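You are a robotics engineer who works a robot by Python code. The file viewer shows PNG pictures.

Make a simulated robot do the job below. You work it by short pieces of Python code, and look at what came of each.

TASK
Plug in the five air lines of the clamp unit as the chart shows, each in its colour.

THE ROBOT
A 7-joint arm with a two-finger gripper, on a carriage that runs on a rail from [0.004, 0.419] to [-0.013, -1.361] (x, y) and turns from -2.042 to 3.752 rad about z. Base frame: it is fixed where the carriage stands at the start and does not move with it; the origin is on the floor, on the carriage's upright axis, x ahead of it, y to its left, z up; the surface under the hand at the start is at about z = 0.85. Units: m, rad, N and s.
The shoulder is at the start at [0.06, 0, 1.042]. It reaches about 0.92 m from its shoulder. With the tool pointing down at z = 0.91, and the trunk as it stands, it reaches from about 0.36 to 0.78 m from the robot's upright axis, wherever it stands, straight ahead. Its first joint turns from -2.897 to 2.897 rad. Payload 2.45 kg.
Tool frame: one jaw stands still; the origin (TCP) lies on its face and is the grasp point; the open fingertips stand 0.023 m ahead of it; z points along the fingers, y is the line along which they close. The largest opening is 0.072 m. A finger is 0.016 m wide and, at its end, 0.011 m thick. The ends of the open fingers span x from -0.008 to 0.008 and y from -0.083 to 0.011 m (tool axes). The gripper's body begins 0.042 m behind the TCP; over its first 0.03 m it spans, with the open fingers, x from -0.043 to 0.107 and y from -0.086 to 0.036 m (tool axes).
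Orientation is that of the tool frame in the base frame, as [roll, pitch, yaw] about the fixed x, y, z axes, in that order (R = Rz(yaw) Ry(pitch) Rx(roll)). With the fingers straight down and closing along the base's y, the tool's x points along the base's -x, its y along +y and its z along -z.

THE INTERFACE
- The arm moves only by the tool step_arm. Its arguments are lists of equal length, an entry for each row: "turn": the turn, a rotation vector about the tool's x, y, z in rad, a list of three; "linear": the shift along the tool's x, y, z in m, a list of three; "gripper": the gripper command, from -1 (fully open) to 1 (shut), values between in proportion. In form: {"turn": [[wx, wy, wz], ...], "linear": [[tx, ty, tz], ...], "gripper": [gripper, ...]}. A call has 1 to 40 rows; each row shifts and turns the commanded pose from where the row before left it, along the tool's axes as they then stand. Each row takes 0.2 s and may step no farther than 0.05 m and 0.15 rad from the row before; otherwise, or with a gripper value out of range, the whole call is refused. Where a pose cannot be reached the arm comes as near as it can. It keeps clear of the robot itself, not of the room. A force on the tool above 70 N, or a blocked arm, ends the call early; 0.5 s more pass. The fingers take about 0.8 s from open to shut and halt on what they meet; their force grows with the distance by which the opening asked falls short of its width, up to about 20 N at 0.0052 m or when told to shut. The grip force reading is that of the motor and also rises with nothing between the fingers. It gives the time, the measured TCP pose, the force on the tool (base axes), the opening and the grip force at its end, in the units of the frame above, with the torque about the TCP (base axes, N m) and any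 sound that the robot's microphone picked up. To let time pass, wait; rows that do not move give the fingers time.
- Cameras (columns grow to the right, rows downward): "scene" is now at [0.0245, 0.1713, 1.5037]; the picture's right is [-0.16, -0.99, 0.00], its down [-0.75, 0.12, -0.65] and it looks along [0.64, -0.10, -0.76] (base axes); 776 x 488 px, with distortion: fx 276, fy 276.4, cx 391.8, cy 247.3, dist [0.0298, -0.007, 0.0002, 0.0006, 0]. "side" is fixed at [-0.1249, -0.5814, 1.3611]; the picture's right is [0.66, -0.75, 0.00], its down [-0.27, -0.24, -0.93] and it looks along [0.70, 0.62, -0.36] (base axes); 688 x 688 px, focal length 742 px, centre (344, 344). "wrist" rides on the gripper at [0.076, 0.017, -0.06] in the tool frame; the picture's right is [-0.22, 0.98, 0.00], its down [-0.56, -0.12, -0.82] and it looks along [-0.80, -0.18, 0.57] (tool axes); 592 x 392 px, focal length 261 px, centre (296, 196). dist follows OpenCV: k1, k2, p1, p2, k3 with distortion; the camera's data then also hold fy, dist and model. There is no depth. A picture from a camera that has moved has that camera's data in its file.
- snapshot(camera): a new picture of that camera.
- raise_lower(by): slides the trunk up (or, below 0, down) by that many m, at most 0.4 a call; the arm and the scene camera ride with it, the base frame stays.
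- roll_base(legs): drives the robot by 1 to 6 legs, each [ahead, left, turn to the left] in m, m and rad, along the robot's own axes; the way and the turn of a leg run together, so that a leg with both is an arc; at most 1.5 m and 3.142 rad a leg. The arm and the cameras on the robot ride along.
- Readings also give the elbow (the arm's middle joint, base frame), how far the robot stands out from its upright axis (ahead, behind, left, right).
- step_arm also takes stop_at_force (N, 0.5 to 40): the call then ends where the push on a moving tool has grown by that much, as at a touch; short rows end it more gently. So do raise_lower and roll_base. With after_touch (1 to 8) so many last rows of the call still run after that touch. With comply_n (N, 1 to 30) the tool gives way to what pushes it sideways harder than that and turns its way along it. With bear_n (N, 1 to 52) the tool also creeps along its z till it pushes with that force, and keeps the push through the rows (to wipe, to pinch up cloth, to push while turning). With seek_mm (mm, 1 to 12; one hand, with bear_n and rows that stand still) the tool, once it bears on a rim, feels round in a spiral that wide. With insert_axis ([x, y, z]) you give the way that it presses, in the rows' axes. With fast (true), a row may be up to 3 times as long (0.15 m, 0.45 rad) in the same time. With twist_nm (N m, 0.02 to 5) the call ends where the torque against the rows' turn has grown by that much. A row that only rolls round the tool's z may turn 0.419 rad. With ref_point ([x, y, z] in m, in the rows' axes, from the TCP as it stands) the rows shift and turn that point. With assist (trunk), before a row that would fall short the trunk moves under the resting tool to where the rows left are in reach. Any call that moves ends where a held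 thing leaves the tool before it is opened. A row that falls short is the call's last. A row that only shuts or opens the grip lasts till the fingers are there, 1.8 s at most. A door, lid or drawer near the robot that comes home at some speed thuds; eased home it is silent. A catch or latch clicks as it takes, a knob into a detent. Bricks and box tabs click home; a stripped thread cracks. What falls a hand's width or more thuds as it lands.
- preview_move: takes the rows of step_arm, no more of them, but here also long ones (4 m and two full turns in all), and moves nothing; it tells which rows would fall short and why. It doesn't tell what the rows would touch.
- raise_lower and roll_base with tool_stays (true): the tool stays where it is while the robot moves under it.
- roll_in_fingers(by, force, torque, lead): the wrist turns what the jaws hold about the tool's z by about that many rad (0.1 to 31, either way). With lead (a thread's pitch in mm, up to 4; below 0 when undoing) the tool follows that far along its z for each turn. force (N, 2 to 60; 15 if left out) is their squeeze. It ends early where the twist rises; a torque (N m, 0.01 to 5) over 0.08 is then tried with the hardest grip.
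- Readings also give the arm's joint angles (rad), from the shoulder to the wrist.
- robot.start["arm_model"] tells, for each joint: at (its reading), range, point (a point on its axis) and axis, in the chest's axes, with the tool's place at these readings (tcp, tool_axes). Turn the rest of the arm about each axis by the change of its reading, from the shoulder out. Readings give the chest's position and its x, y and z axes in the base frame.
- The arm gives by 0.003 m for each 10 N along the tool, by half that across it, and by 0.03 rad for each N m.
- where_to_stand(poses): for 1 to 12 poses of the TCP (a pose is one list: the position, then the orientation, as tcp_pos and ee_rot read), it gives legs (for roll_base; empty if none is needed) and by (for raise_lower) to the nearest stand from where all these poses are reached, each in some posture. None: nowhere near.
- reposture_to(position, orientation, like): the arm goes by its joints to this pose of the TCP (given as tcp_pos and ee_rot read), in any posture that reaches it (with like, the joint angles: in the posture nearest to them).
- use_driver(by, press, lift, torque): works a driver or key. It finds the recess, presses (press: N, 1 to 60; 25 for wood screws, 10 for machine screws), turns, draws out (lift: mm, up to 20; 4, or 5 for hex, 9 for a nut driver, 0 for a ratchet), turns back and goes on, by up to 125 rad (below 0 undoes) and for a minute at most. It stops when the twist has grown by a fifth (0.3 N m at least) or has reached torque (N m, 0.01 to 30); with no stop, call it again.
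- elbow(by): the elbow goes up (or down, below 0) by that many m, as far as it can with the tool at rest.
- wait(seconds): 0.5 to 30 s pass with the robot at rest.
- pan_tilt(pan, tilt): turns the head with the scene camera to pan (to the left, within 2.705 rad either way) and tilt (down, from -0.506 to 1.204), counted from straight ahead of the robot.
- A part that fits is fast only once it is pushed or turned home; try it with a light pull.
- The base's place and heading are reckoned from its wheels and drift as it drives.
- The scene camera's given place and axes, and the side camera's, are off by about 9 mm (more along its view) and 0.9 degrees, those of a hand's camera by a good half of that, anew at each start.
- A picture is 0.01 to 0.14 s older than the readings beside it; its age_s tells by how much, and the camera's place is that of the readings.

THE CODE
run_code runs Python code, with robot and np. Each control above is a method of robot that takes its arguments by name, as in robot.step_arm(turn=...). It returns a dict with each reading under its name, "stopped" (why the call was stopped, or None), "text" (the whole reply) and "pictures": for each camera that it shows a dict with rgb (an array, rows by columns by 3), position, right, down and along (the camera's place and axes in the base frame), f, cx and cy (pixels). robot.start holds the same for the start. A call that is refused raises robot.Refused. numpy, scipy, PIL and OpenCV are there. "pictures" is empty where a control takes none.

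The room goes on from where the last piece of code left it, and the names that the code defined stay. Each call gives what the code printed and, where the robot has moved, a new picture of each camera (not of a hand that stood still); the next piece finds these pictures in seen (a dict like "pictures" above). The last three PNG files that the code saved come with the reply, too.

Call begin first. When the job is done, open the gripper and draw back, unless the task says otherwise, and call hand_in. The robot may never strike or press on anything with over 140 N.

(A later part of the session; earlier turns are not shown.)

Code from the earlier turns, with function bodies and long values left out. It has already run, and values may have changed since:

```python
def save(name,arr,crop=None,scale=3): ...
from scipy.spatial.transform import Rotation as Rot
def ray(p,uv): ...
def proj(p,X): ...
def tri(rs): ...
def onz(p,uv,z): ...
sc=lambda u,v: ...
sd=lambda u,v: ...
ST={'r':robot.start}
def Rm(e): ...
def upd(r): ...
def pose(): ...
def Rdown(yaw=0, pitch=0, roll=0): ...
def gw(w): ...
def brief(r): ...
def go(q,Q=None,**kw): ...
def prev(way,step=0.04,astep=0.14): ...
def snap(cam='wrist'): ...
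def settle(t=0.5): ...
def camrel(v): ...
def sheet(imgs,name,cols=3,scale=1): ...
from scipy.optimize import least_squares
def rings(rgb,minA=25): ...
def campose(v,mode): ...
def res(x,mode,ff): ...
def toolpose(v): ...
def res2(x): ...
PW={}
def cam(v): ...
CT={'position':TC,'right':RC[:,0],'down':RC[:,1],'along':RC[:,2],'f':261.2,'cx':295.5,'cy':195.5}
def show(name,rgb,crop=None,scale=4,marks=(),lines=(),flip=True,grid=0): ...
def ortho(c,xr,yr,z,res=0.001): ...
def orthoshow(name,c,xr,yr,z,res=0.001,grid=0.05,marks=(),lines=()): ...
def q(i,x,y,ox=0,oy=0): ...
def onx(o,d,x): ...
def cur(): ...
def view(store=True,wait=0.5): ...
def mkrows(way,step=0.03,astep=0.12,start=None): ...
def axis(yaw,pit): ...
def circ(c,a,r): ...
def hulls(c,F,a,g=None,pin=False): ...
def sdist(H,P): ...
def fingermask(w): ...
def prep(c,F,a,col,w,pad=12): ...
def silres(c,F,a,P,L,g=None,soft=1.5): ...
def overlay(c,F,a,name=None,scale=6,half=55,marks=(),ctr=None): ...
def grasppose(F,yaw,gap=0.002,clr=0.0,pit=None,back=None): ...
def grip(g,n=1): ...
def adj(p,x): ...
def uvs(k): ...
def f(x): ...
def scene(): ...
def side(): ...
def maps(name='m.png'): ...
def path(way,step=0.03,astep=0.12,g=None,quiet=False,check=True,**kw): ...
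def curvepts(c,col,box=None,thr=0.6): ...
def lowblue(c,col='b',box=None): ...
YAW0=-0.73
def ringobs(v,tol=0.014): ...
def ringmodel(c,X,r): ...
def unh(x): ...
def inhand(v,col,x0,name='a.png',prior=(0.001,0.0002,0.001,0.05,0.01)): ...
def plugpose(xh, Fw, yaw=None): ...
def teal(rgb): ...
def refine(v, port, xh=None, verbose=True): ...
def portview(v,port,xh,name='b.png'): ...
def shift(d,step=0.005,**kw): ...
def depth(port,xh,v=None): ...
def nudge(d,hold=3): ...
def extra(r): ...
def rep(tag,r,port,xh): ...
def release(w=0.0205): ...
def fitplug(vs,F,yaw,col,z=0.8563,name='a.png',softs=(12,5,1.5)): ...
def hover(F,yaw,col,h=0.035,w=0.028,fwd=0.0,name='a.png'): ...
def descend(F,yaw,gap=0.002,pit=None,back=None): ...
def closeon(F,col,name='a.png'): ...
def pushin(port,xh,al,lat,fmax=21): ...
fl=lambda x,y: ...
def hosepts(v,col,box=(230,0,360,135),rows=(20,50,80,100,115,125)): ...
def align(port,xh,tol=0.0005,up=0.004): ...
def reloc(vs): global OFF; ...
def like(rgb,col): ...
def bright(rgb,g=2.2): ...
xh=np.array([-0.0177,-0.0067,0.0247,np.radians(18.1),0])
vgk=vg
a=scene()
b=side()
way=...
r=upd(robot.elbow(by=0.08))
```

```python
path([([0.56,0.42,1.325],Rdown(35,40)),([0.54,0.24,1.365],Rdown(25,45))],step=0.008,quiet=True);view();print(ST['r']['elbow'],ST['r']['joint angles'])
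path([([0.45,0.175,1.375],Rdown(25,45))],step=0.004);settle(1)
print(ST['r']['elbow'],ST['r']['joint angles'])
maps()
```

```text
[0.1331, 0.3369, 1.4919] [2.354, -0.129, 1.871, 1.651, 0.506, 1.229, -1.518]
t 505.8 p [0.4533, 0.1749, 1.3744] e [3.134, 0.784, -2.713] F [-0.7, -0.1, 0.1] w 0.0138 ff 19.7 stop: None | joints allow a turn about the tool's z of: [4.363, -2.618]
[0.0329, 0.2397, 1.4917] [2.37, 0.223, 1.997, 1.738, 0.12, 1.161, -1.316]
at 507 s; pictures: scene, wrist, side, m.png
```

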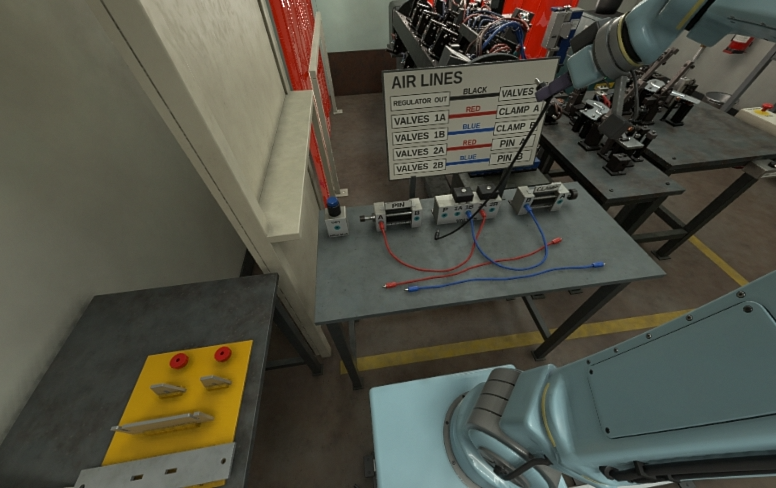

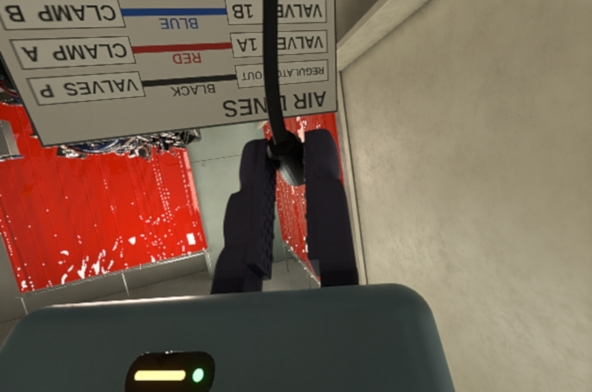

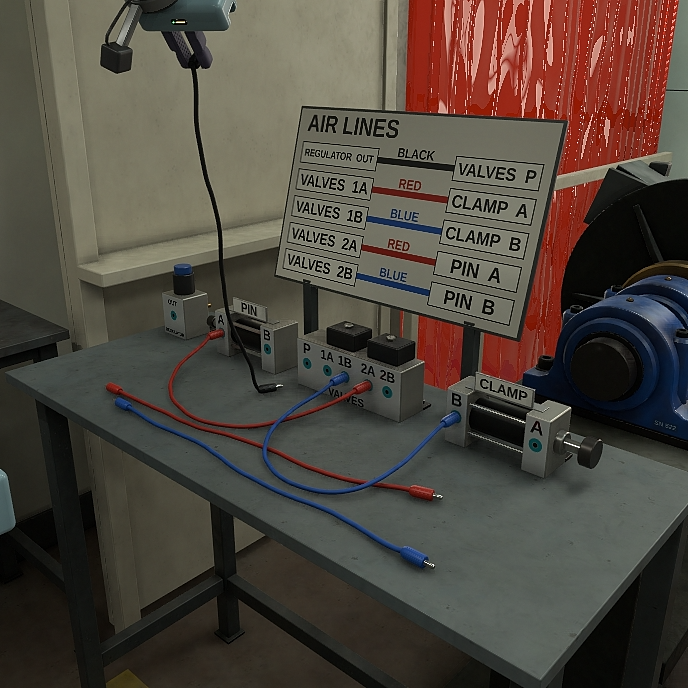

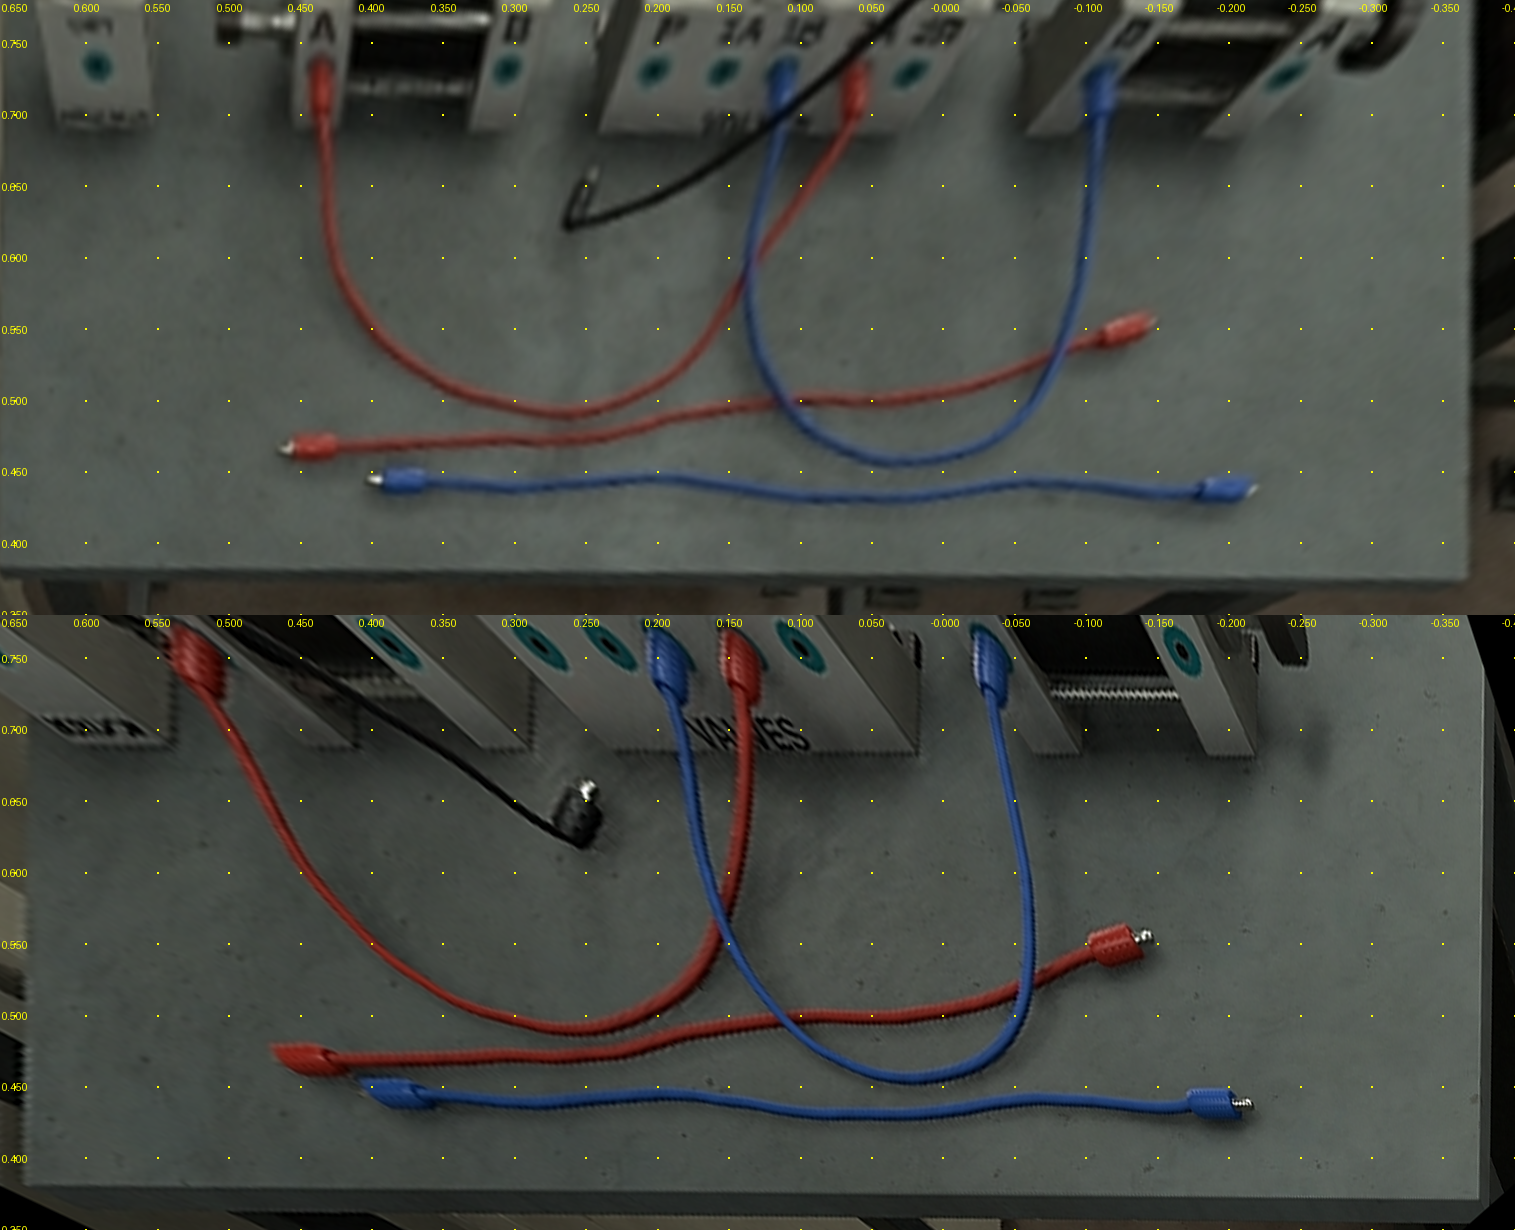

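```python
path([([0.435,0.16,1.382],Rdown(25,45))],step=0.003,quiet=True);settle(1)
path([([0.47,0.22,1.335],Rdown(25,45))],step=0.006,quiet=True);view();print(ST['r']['elbow'],ST['r']['joint angles'])
maps()
AM=robot.start['arm_model']
def fk(q):
    pts_=[np.array(p,float) for p in AM['point']];ax=[np.array(a,float) for a in AM['axis']];tcp=np.array(AM['tcp'],float);Rt=np.array(AM['tool_axes'],float).T
    for i in range(7):
        Rr=Rot.from_rotvec(ax[i]/np.linalg.norm(ax[i])*(q[i]-AM['at'][i])).as_matrix();o=pts_[i].copy()
        for j in range(i+1,7): pts_[j]=o+Rr@(pts_[j]-o);ax[j]=Rr@ax[j]
        tcp=o+Rr@(tcp-o);Rt=Rr@Rt
    ch=np.array(ST['r']['chest position']);return ch+tcp,Rt,ch+pts_[3]
q0=np.array(ST['r']['joint angles']);print(fk(q0)[0],cur()[0])
def ik(p,R,q,fix):
    q=np.array(q,float);fr=[i for i in range(7) if i not in fix]
    def f(x):
        z=q.copy();z[fr]=x;a,b,_=fk(z);return np.concatenate([a-p,Rot.from_matrix(R.T@b).as_rotvec()*0.3])
    s_=least_squares(f,q[fr]);q[fr]=s_.x;return q,s_.cost
p,R=cur()
q1,c_=ik(p,R,[0.35,0.05,0.0,q0[3],q0[4],q0[5],q0[6]],[2]);print(q1,c_,fk(q1)[2])
print([np.round(fk(q0+(q1-q0)*t)[0]-p,3) for t in np.linspace(0,1,6)])
```

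```text
[0.039, 0.2465, 1.4926] [2.367, 0.211, 2.089, 1.883, 0.204, 0.951, -1.23]
[0.47   0.2184 1.3348] [0.4696 0.2193 1.3351]
[ 0.4777 -0.0882  0.      1.8835  0.4487  1.1182 -1.5372] 9.48954822053543e-28 [0.0654 0.3146 1.4988]
[array([ 0.   , -0.001, -0.   ]), array([ 0.018, -0.005, -0.036]), array([ 0.026, -0.003, -0.055]), array([ 0.025,  0.001, -0.052]), array([ 0.017,  0.003, -0.031]), array([-0., -0., -0.])]
at 514 s; pictures: scene, wrist, side, m.png
```

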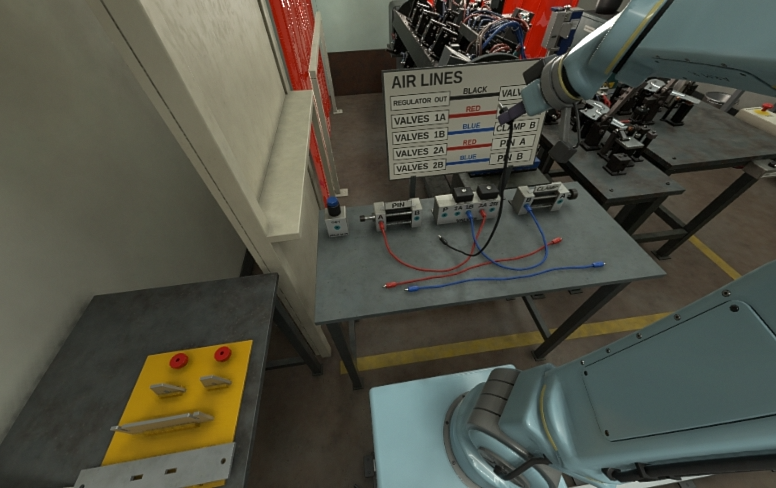

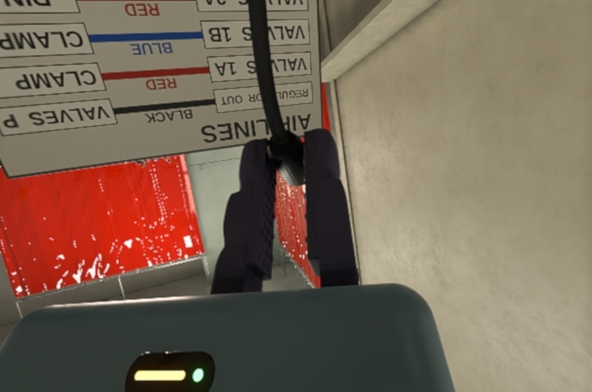

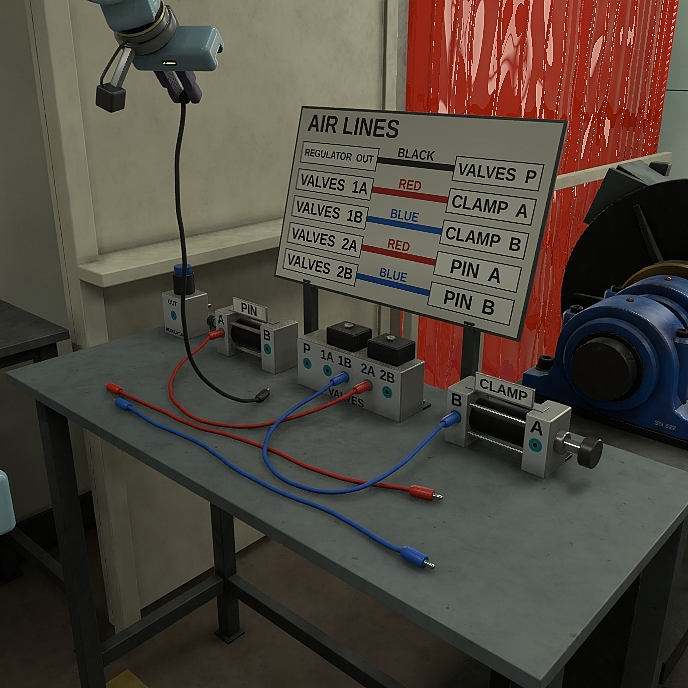

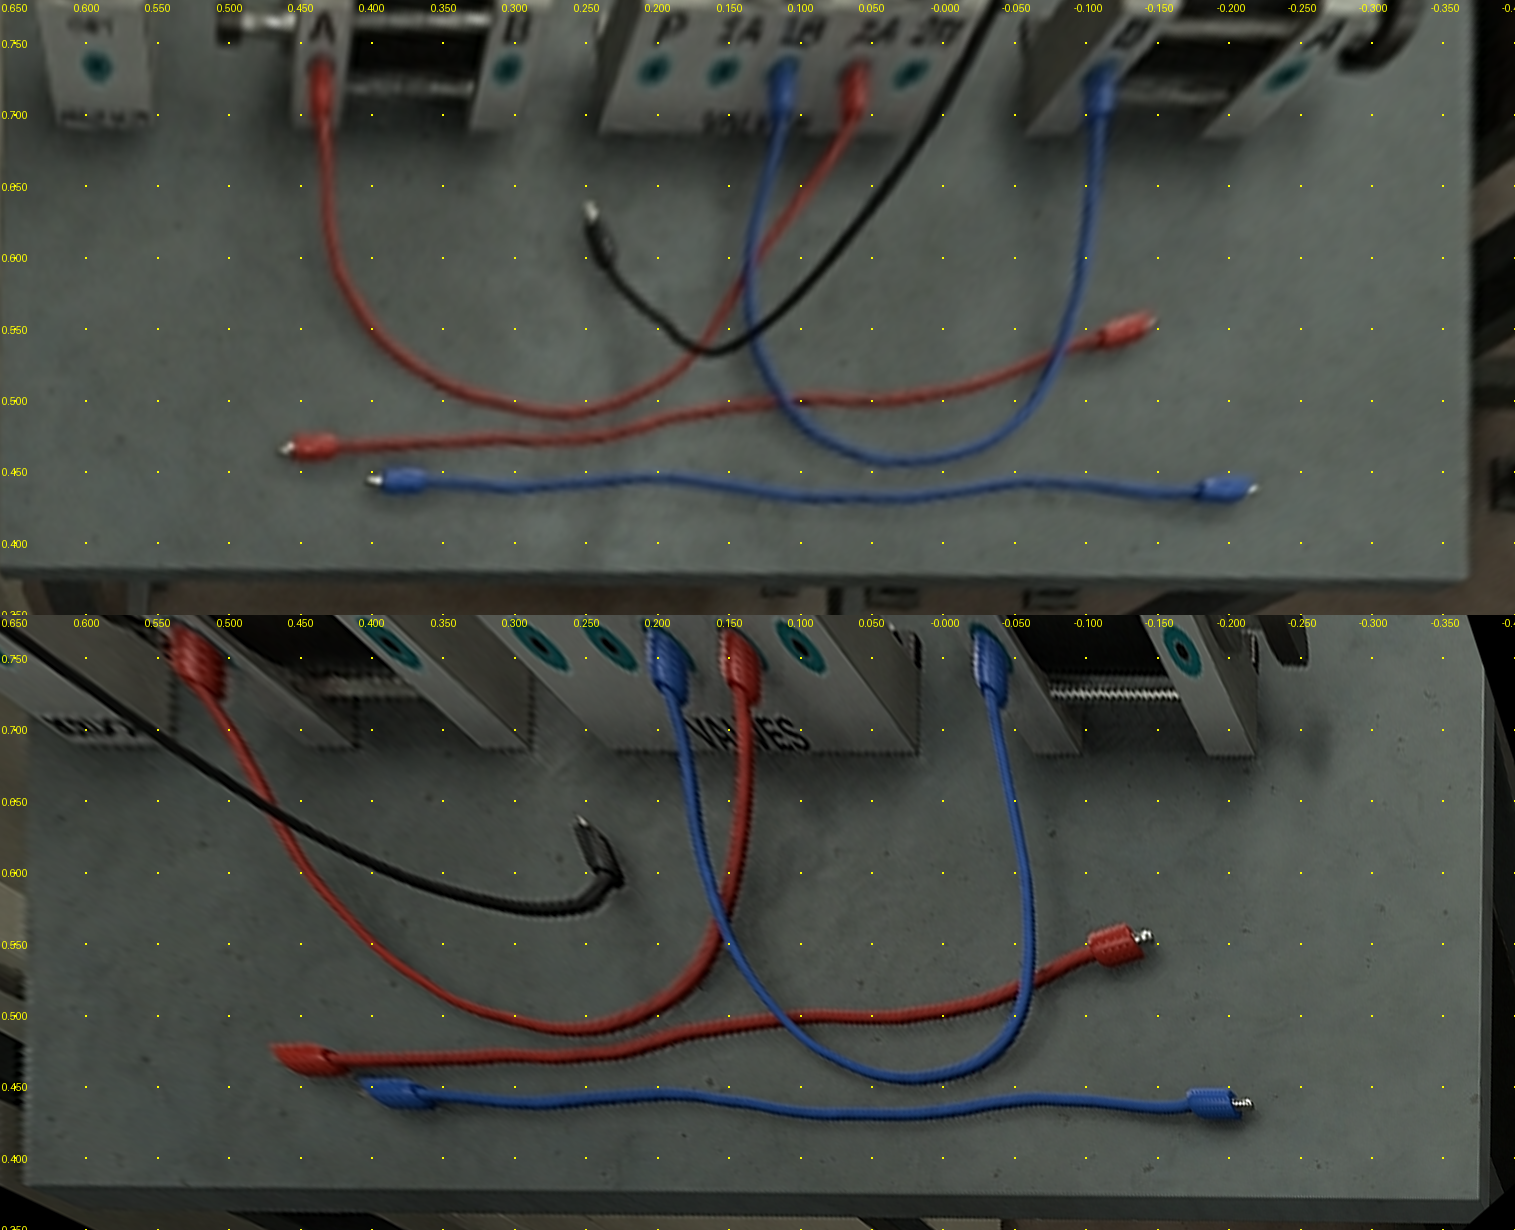

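```python
path([([0.495,0.23,1.35],Rdown(25,45))],step=0.005,quiet=True);view()
q0=np.array(ST['r']['joint angles']);p,R=cur();print(q0,ST['r']['elbow'])
q1,c_=ik(p,R,[0.35,0.05,0.0,q0[3],q0[4],q0[5],q0[6]],[2]);print(q1,c_,fk(q1)[2])
dev=[np.round(fk(q0+(q1-q0)*t)[0]-p,3) for t in np.linspace(0,1,6)];print(dev)
if np.abs(dev).max()<0.045:
    r=upd(robot.reposture_to(position=[float(x) for x in p],orientation=[float(x) for x in Rot.from_matrix(R).as_euler('xyz')],like=[float(x) for x in q1]));brief(r);print(r['joint angles'],r['elbow'])
```

```text
[ 2.323  0.115  2.019  1.798  0.288  1.014 -1.299] [0.0665, 0.2705, 1.4949]
[ 0.4209 -0.0461  0.      1.8024  0.4252  1.1089 -1.4689] 8.881305901882941e-19 [0.081  0.3077 1.4988]
[array([0.001, 0.001, 0.001]), array([ 0.011, -0.002, -0.019]), array([ 0.016, -0.001, -0.03 ]), array([ 0.016,  0.002, -0.028]), array([ 0.01 ,  0.003, -0.017]), array([-0.,  0.,  0.])]
Traceback (most recent call last):
  File "code71", line 7, in <module>
    r=upd(robot.reposture_to(position=[float(x) for x in p],orientation=[float(x) for x in Rot.from_matrix(R).as_euler('xyz')],like=[float(x) for x in q1]));brief(r);print(r['joint angles'],r['elbow'])
          ~~~~~~~~~~~~~~~~~~^^^^^^^^^^^^^^^^^^^^^^^^^^^^^^^^^^^^^^^^^^^^^^^^^^^^^^^^^^^^^^^^^^^^^^^^^^^^^^^^^^^^^^^^^^^^^^^^^^^^^^^^^^^^^^^^^^^^^^^^^^^^^^^
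Refused: it found no way there; nothing moved
at 517 s; pictures: scene, wrist, side
```

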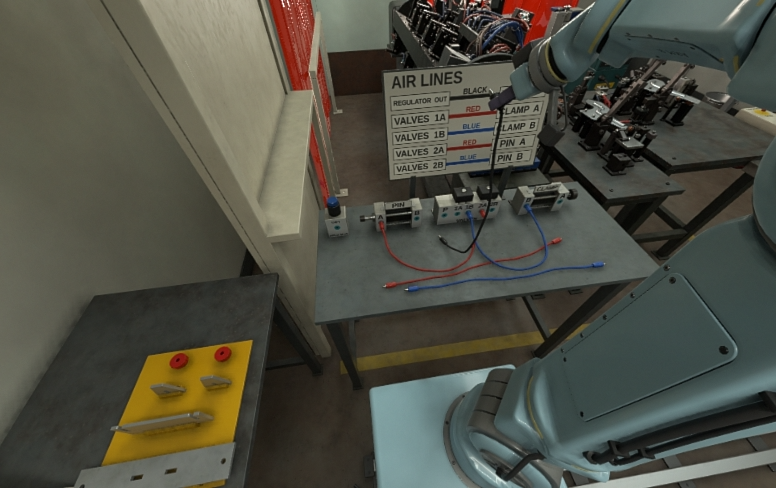

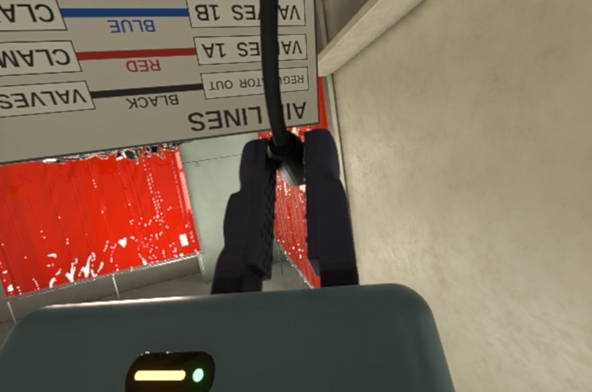

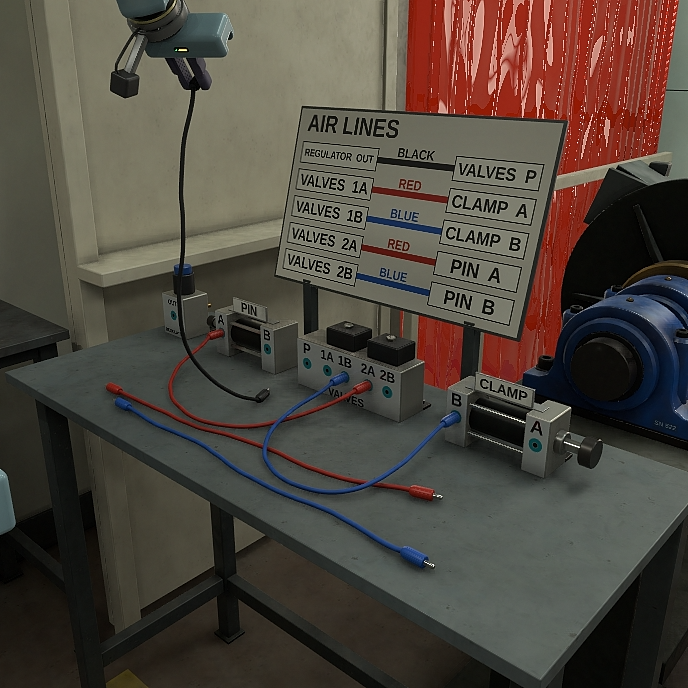

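```python
r=upd(robot.elbow(by=-0.04));print(r['elbow'],r['joint angles']);view()
path([([0.49,0.29,1.29],Rdown(25,35))],step=0.008,quiet=True);view();print(ST['r']['elbow'],ST['r']['joint angles'])
path([([0.48,0.38,1.20],Rdown(30,25))],step=0.008,quiet=True);view();print(ST['r']['elbow'],ST['r']['joint angles'])
maps()
```

```text
[0.0554, 0.1476, 1.4629] [1.834, 0.454, 1.911, 1.796, -0.354, 0.899, -0.679]
[0.0793, 0.1955, 1.4801] [1.768, 0.312, 1.869, 1.911, -0.332, 0.883, -0.592]
[0.1246, 0.2539, 1.4854] [1.23, 0.19, 1.459, 2.066, -0.279, 0.737, -0.468]
at 526 s; pictures: scene, wrist, side, m.png
```

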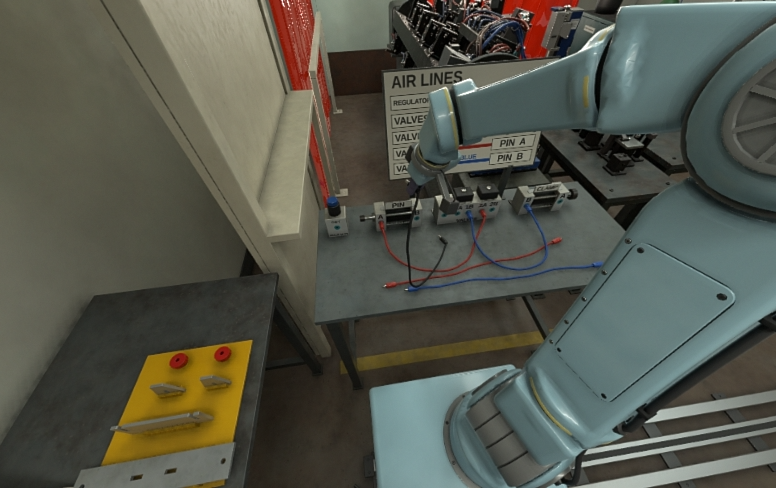

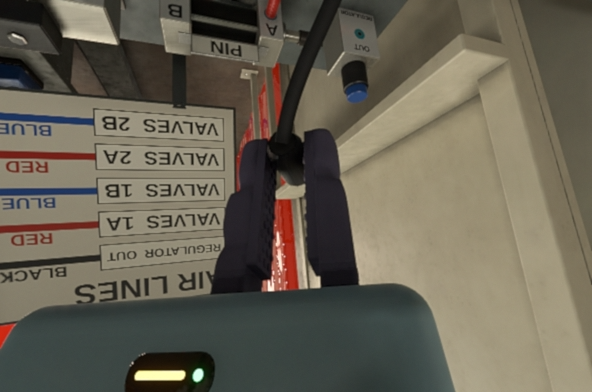

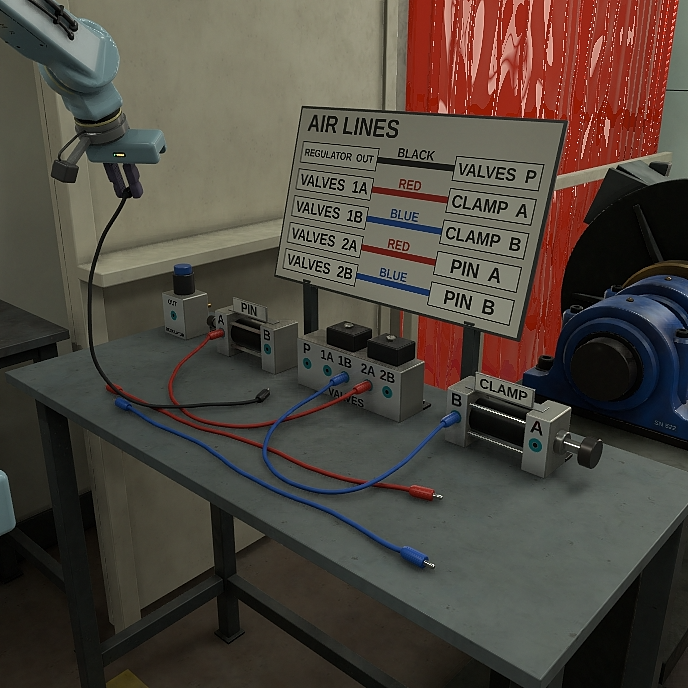

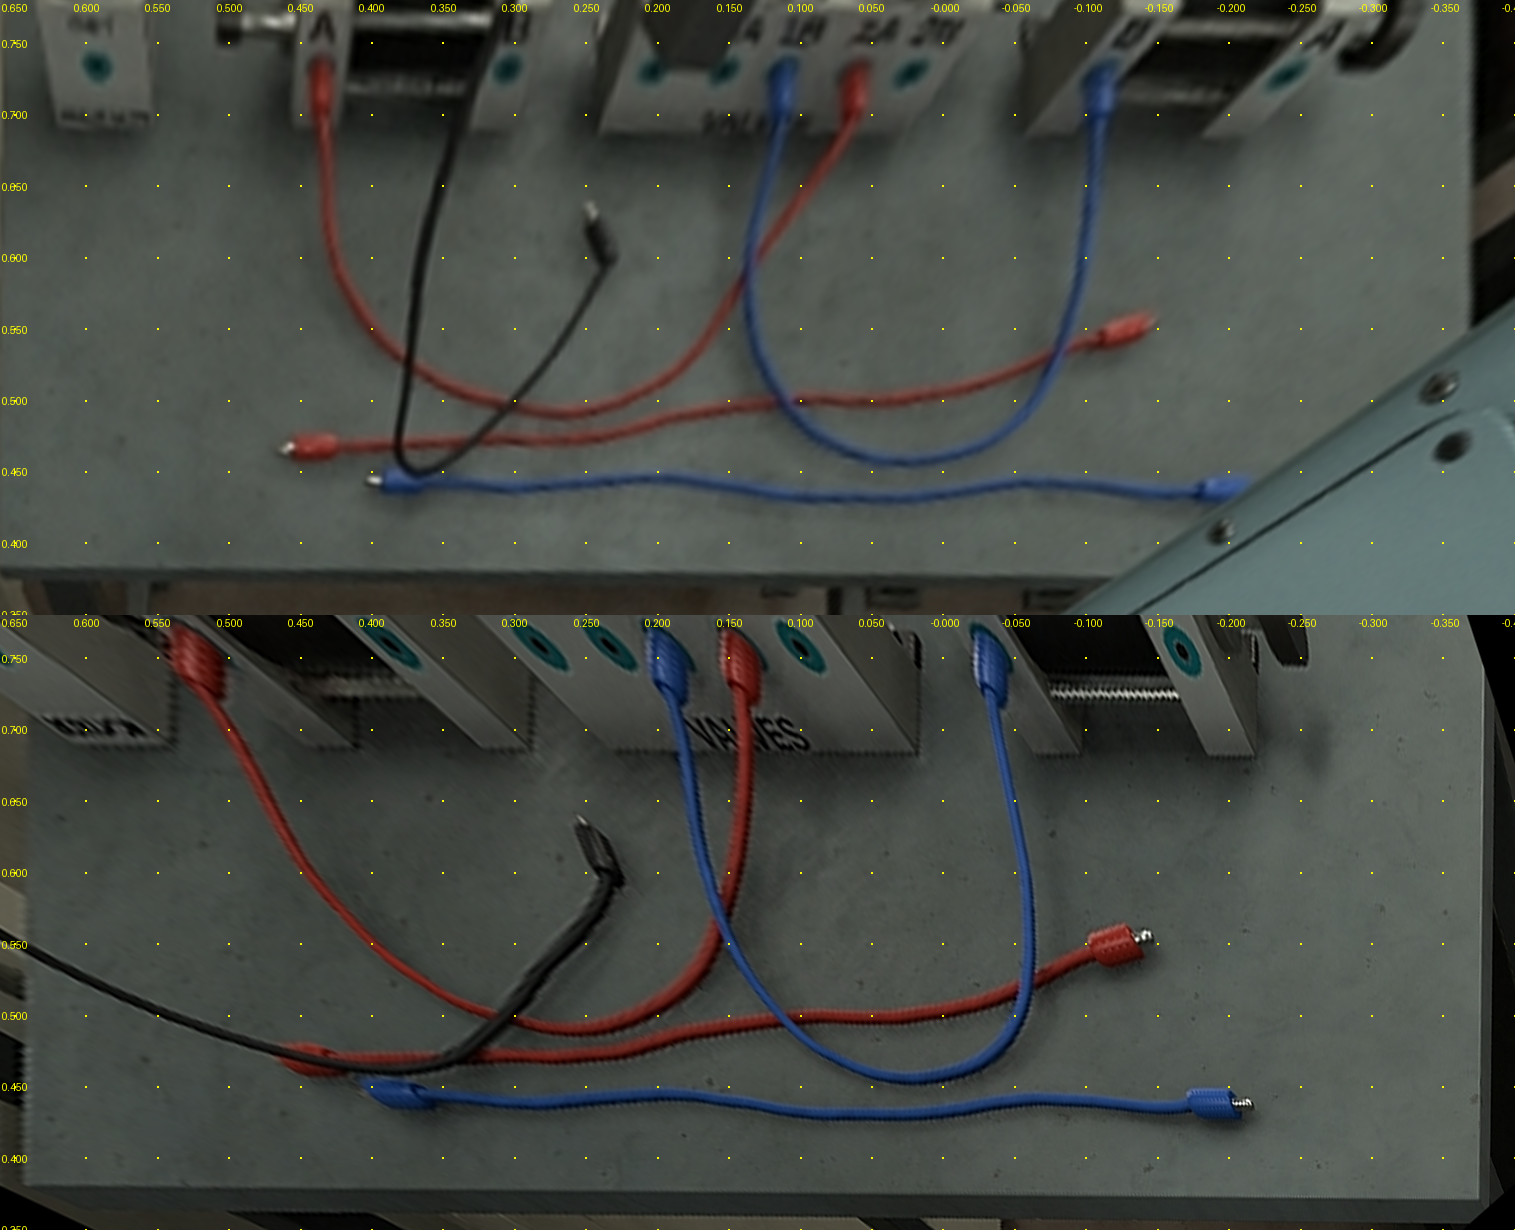

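```python
path([([0.56,0.50,1.14],Rdown(25,22)),([0.60,0.565,1.02],Rdown(8,18))],step=0.01,quiet=True);view();print(ST['r']['elbow'],ST['r']['joint angles'])
r=upd(robot.raise_lower(by=-0.05,tool_stays=True));view()
path([([0.622,0.55,0.935],Rdown(YAW0,18))],step=0.008,quiet=True);v=view();print(ST['r']['elbow'],ST['r']['joint angles'])
reloc([v])
A=overlay(dict(CT,rgb=bright(vgk['pic']['rgb'])),*unh(xh),None,scale=6,ctr=(285,145));B=overlay(dict(CT,rgb=bright(v['pic']['rgb'])),*unh(xh),None,scale=6,ctr=(285,145))
sheet([A,B],'a.png',2)
maps()
```

```text
[0.3472, 0.3739, 1.375] [-0.126, 0.714, 0.513, 1.677, -0.949, 0.747, 0.726]
[0.3665, 0.3806, 1.3048] [-0.162, 0.782, 0.424, 1.632, -0.972, 0.719, 0.871]
['OUT', 'PINB'] [-1.0266 -0.2754  0.9966]
OFF [-0.001  -0.0003  0.    ]
at 539 s; pictures: scene, wrist, side, a.png, m.png
```

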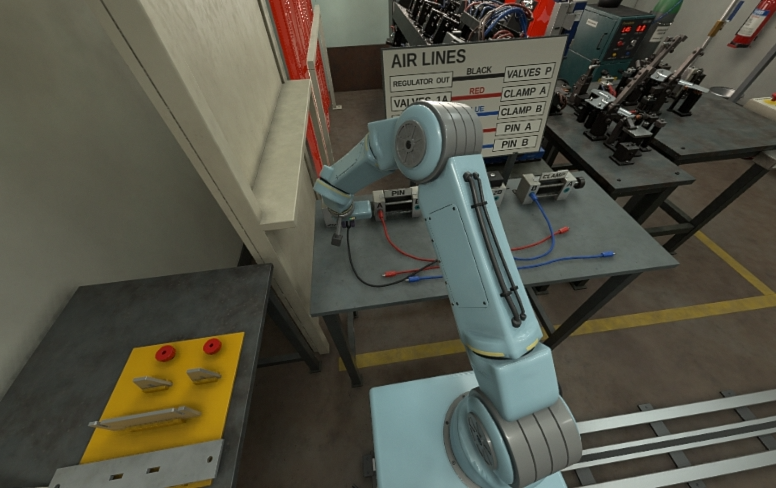

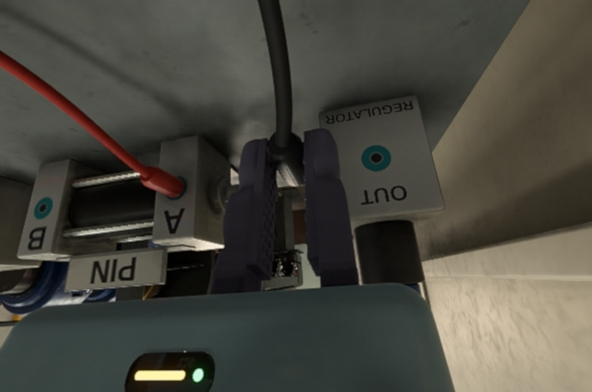

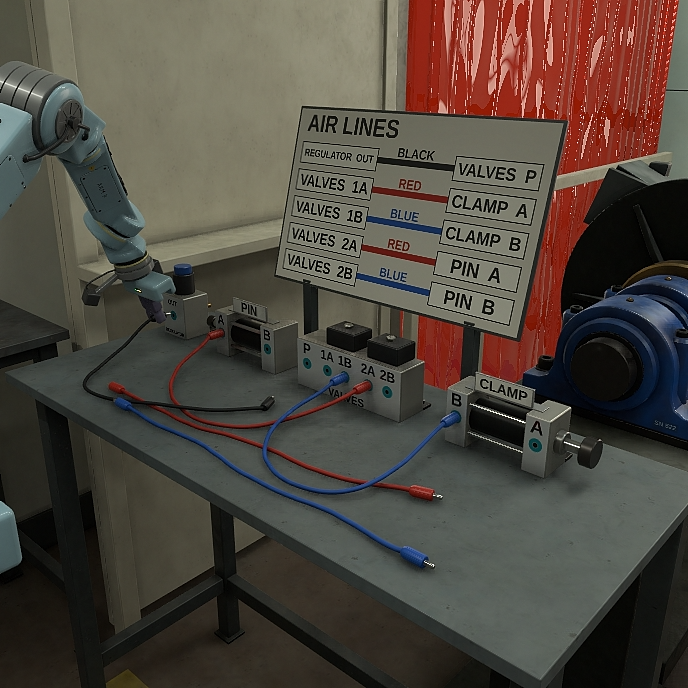

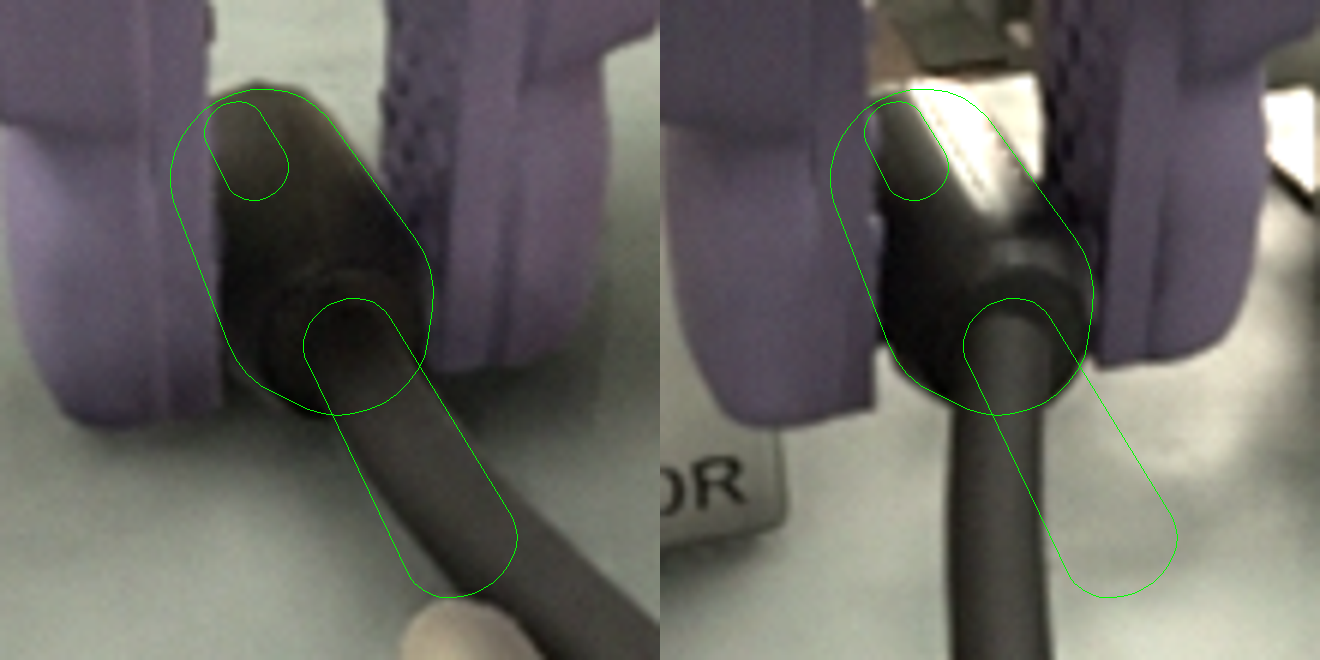

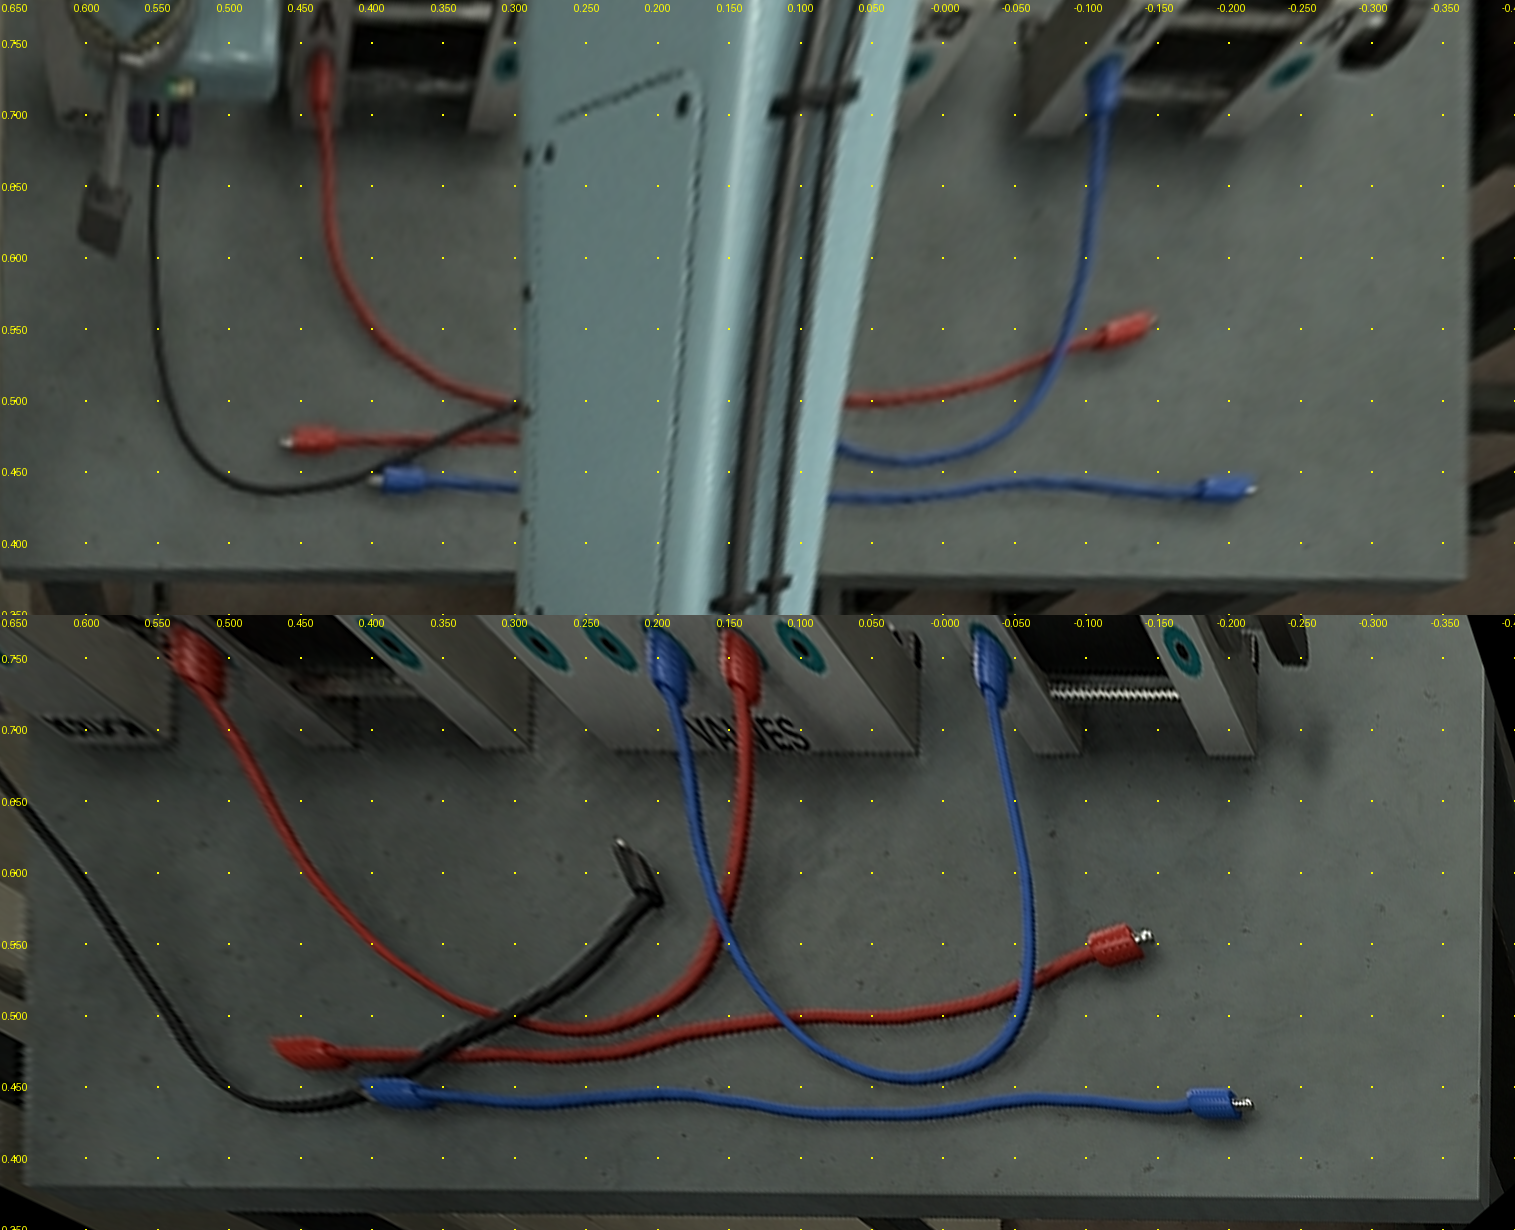

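```python
al,lat=align('OUT',xh)
```

```text
pose correction [-0.0001 -0.0003 -0.0004 -0.     -0.0005 -0.    ] rings []
tip - port: along -0.0116 lateral [-0.0007  0.0004] axis [ 0.9999 -0.016   0.0051]
pose correction [-0.0001 -0.0008 -0.0006 -0.      0.      0.0005] rings []
tip - port: along -0.0068 lateral [-0. -0.] axis [ 0.9999 -0.0156  0.0045]
at 544 s; pictures: scene, wrist, side, a.png, b.png
```

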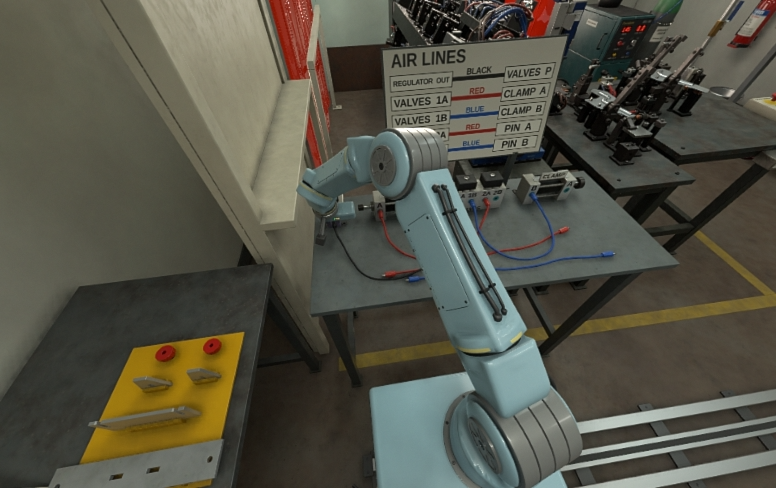

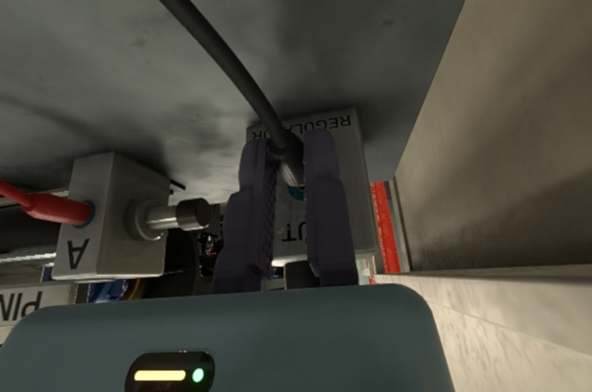

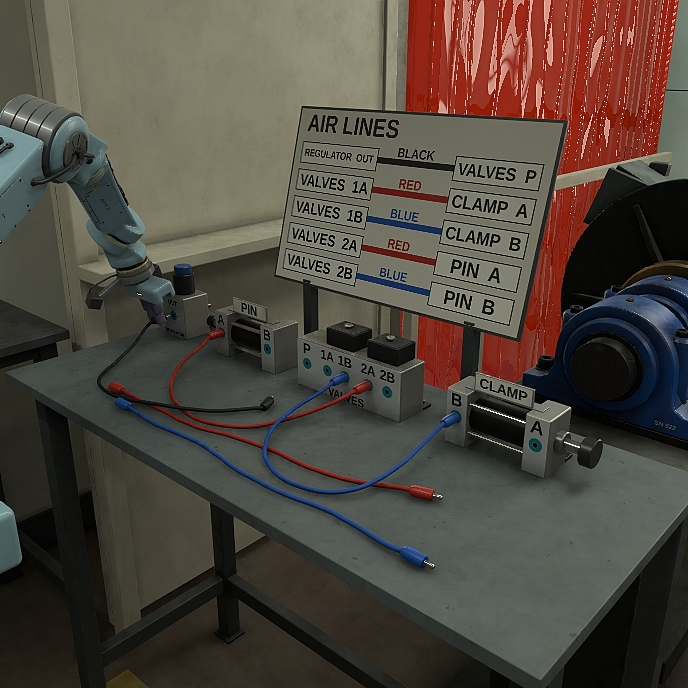

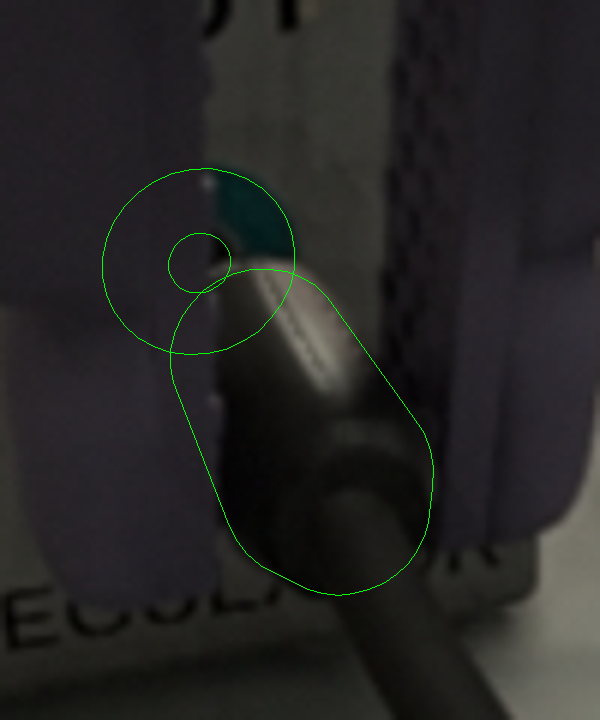

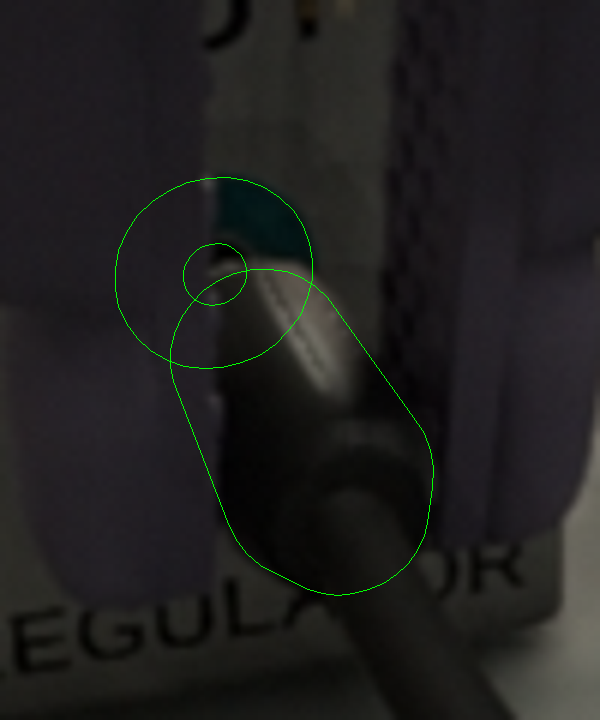

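```python
ok=pushin('OUT',xh,al,lat);print(ok)
v=view();portview(v,'OUT',xh,None)
if ok:
    release()
    go([0.59,0.545,0.98],Rdown(YAW0,5),g=gw(0.028));v=view()
    show('a.png',v['pic']['rgb'],None,2)
    path([([0.58,0.30,0.99],Rdown(10,14)),([0.585,0.22,0.935],Rdown(20,14))],step=0.015);v=view()
    orthoshow('b.png',dict(cam(v),rgb=bright(v['pic']['rgb'],1.6)),(0.55,0.65),(0.15,0.27),0.8563,0.00015,0.01)
    maps()
```

```text
in [-13.1   2.   -0.7] [-0.37  0.06 -0.52] 0.0138 {} 
in [-12.1  -0.4  -0.9] [ 0.12 -0.07 -0.41] 0.0138 {} 
in [-11.4  -0.    0.3] [ 0.18  0.01 -0.42] 0.0138 {} 
in [-12.4   0.1  -0.4] [-0.11  0.35 -0.4 ] 0.0138 {} 
in [-12.5   0.1  -0.5] [-0.14  0.44 -0.2 ] 0.0138 {} 
in [-9.6  0.3 -0.3] [-1.16  0.58 -1.91] 0.0138 {} 
in [-8.4  0.5 -0.3] [-2.98  0.5  -0.53] 0.0138 {} 
in [-8.1 -0.2 -1.1] [-3.87  0.32 -1.73] 0.0138 {} 
in [-7.8 -0.2 -1.2] [-4.59  0.25 -1.93] 0.0138 {} 
in [-6.2  1.1 -1.7] [-3.19 -0.21 -2.08] 0.0138 {} 
in [-5.9  1.  -1.7] [-4.84  0.44  0.39] 0.0138 {} 
in [-4.7  0.2 -1.1] [-6.37  0.2  -1.51] 0.0138 {} 
in [-4.6  0.2 -1.2] [-8.02 -0.38 -1.38] 0.0138 {} 
in [-3.6  0.1  0.6] [-10.91  -0.28  -1.49] 0.0138 {} 
in [-3.   1.1  0. ] [-12.47  -1.93  -1.23] 0.0138 {} 
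in [-2.9  1.  -0. ] [-12.98  -2.61  -1.5 ] 0.0138 {} 
in [-0.7  0.7  0.2] [-10.    -2.09  -2.05] 0.0138 {'heard': 'snap'} 
in [ 1.4  0.9 -1.3] [-10.3   -2.61  -2.05] 0.0138 {} 
in [ 1.4  0.9 -1.3] [-11.48  -1.33  -0.22] 0.0138 {} 
in [ 1.4  0.9 -1.3] [-14.49  -3.03  -0.02] 0.0138 {} 
in [ 1.5  0.9 -1.3] [-16.69  -2.73  -0.11] 0.0138 {} 
back [ 1.5  0.9 -1.3] [-14.02  -2.87   0.05] 0.0138 {} 
back [ 1.5  0.9 -1.2] [-9.19 -2.74 -0.38] 0.0138 {} 
back [ 1.5  0.8 -1.3] [-2.78 -0.5  -0.12] 0.0138 {} 
back [ 1.5  0.8 -1.3] [ 1.33  0.94 -0.65] 0.0138 {} 
back [ 1.5  0.7 -1.4] [ 3.    0.83 -1.72] 0.0138 {} 
back [ 1.4  0.8 -1.3] [ 5.17  0.7  -1.81] 0.0138 {} 
moved under pull 6.045332205670902e-05
relax [ 1.4  0.8 -1.3] [ 0.01  0.08 -1.94] 0.0138 {} 
True
pose correction [ 0.0001 -0.0008  0.0009 -0.      0.0001  0.    ] rings []
tip - port: along 0.0128 lateral [-0.0005 -0.0006] axis [ 0.9999 -0.0159  0.0004]
t 565.9 p [0.673, 0.5959, 0.9104] e [-3.138, 0.316, 3.128] F [0.7, 0.9, 0.5] w 0.0205 ff 0.0 stop: None | mean force: [-0.17, 0.43, -0.95] ; joints allow a turn about the tool's z of: [3.665, -3.84]
t 568.8 p [0.6463, 0.5975, 0.9596] e [-3.138, 0.316, 3.128] F [0.2, 0.4, 0.2] w 0.0205 ff 0.0 stop: None | joints allow a turn about the tool's z of: [3.84, -3.84]
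t 569.9 p [0.5881, 0.5475, 0.9808] e [-3.14, 0.092, 3.123] F [-0.2, 0.1, -0.1] w 0.0273 ff 0.1 stop: None | joints allow a turn about the tool's z of: [4.712, -3.665]
t 575.6 p [0.588, 0.217, 0.9349] e [3.138, 0.239, -2.793] F [0.5, -0.1, -0.4] w 0.0273 ff 0.1 stop: None | joints allow a turn about the tool's z of: [5.76, -2.967]
at 576 s; pictures: scene, wrist, side, a.png, b.png, m.png
```

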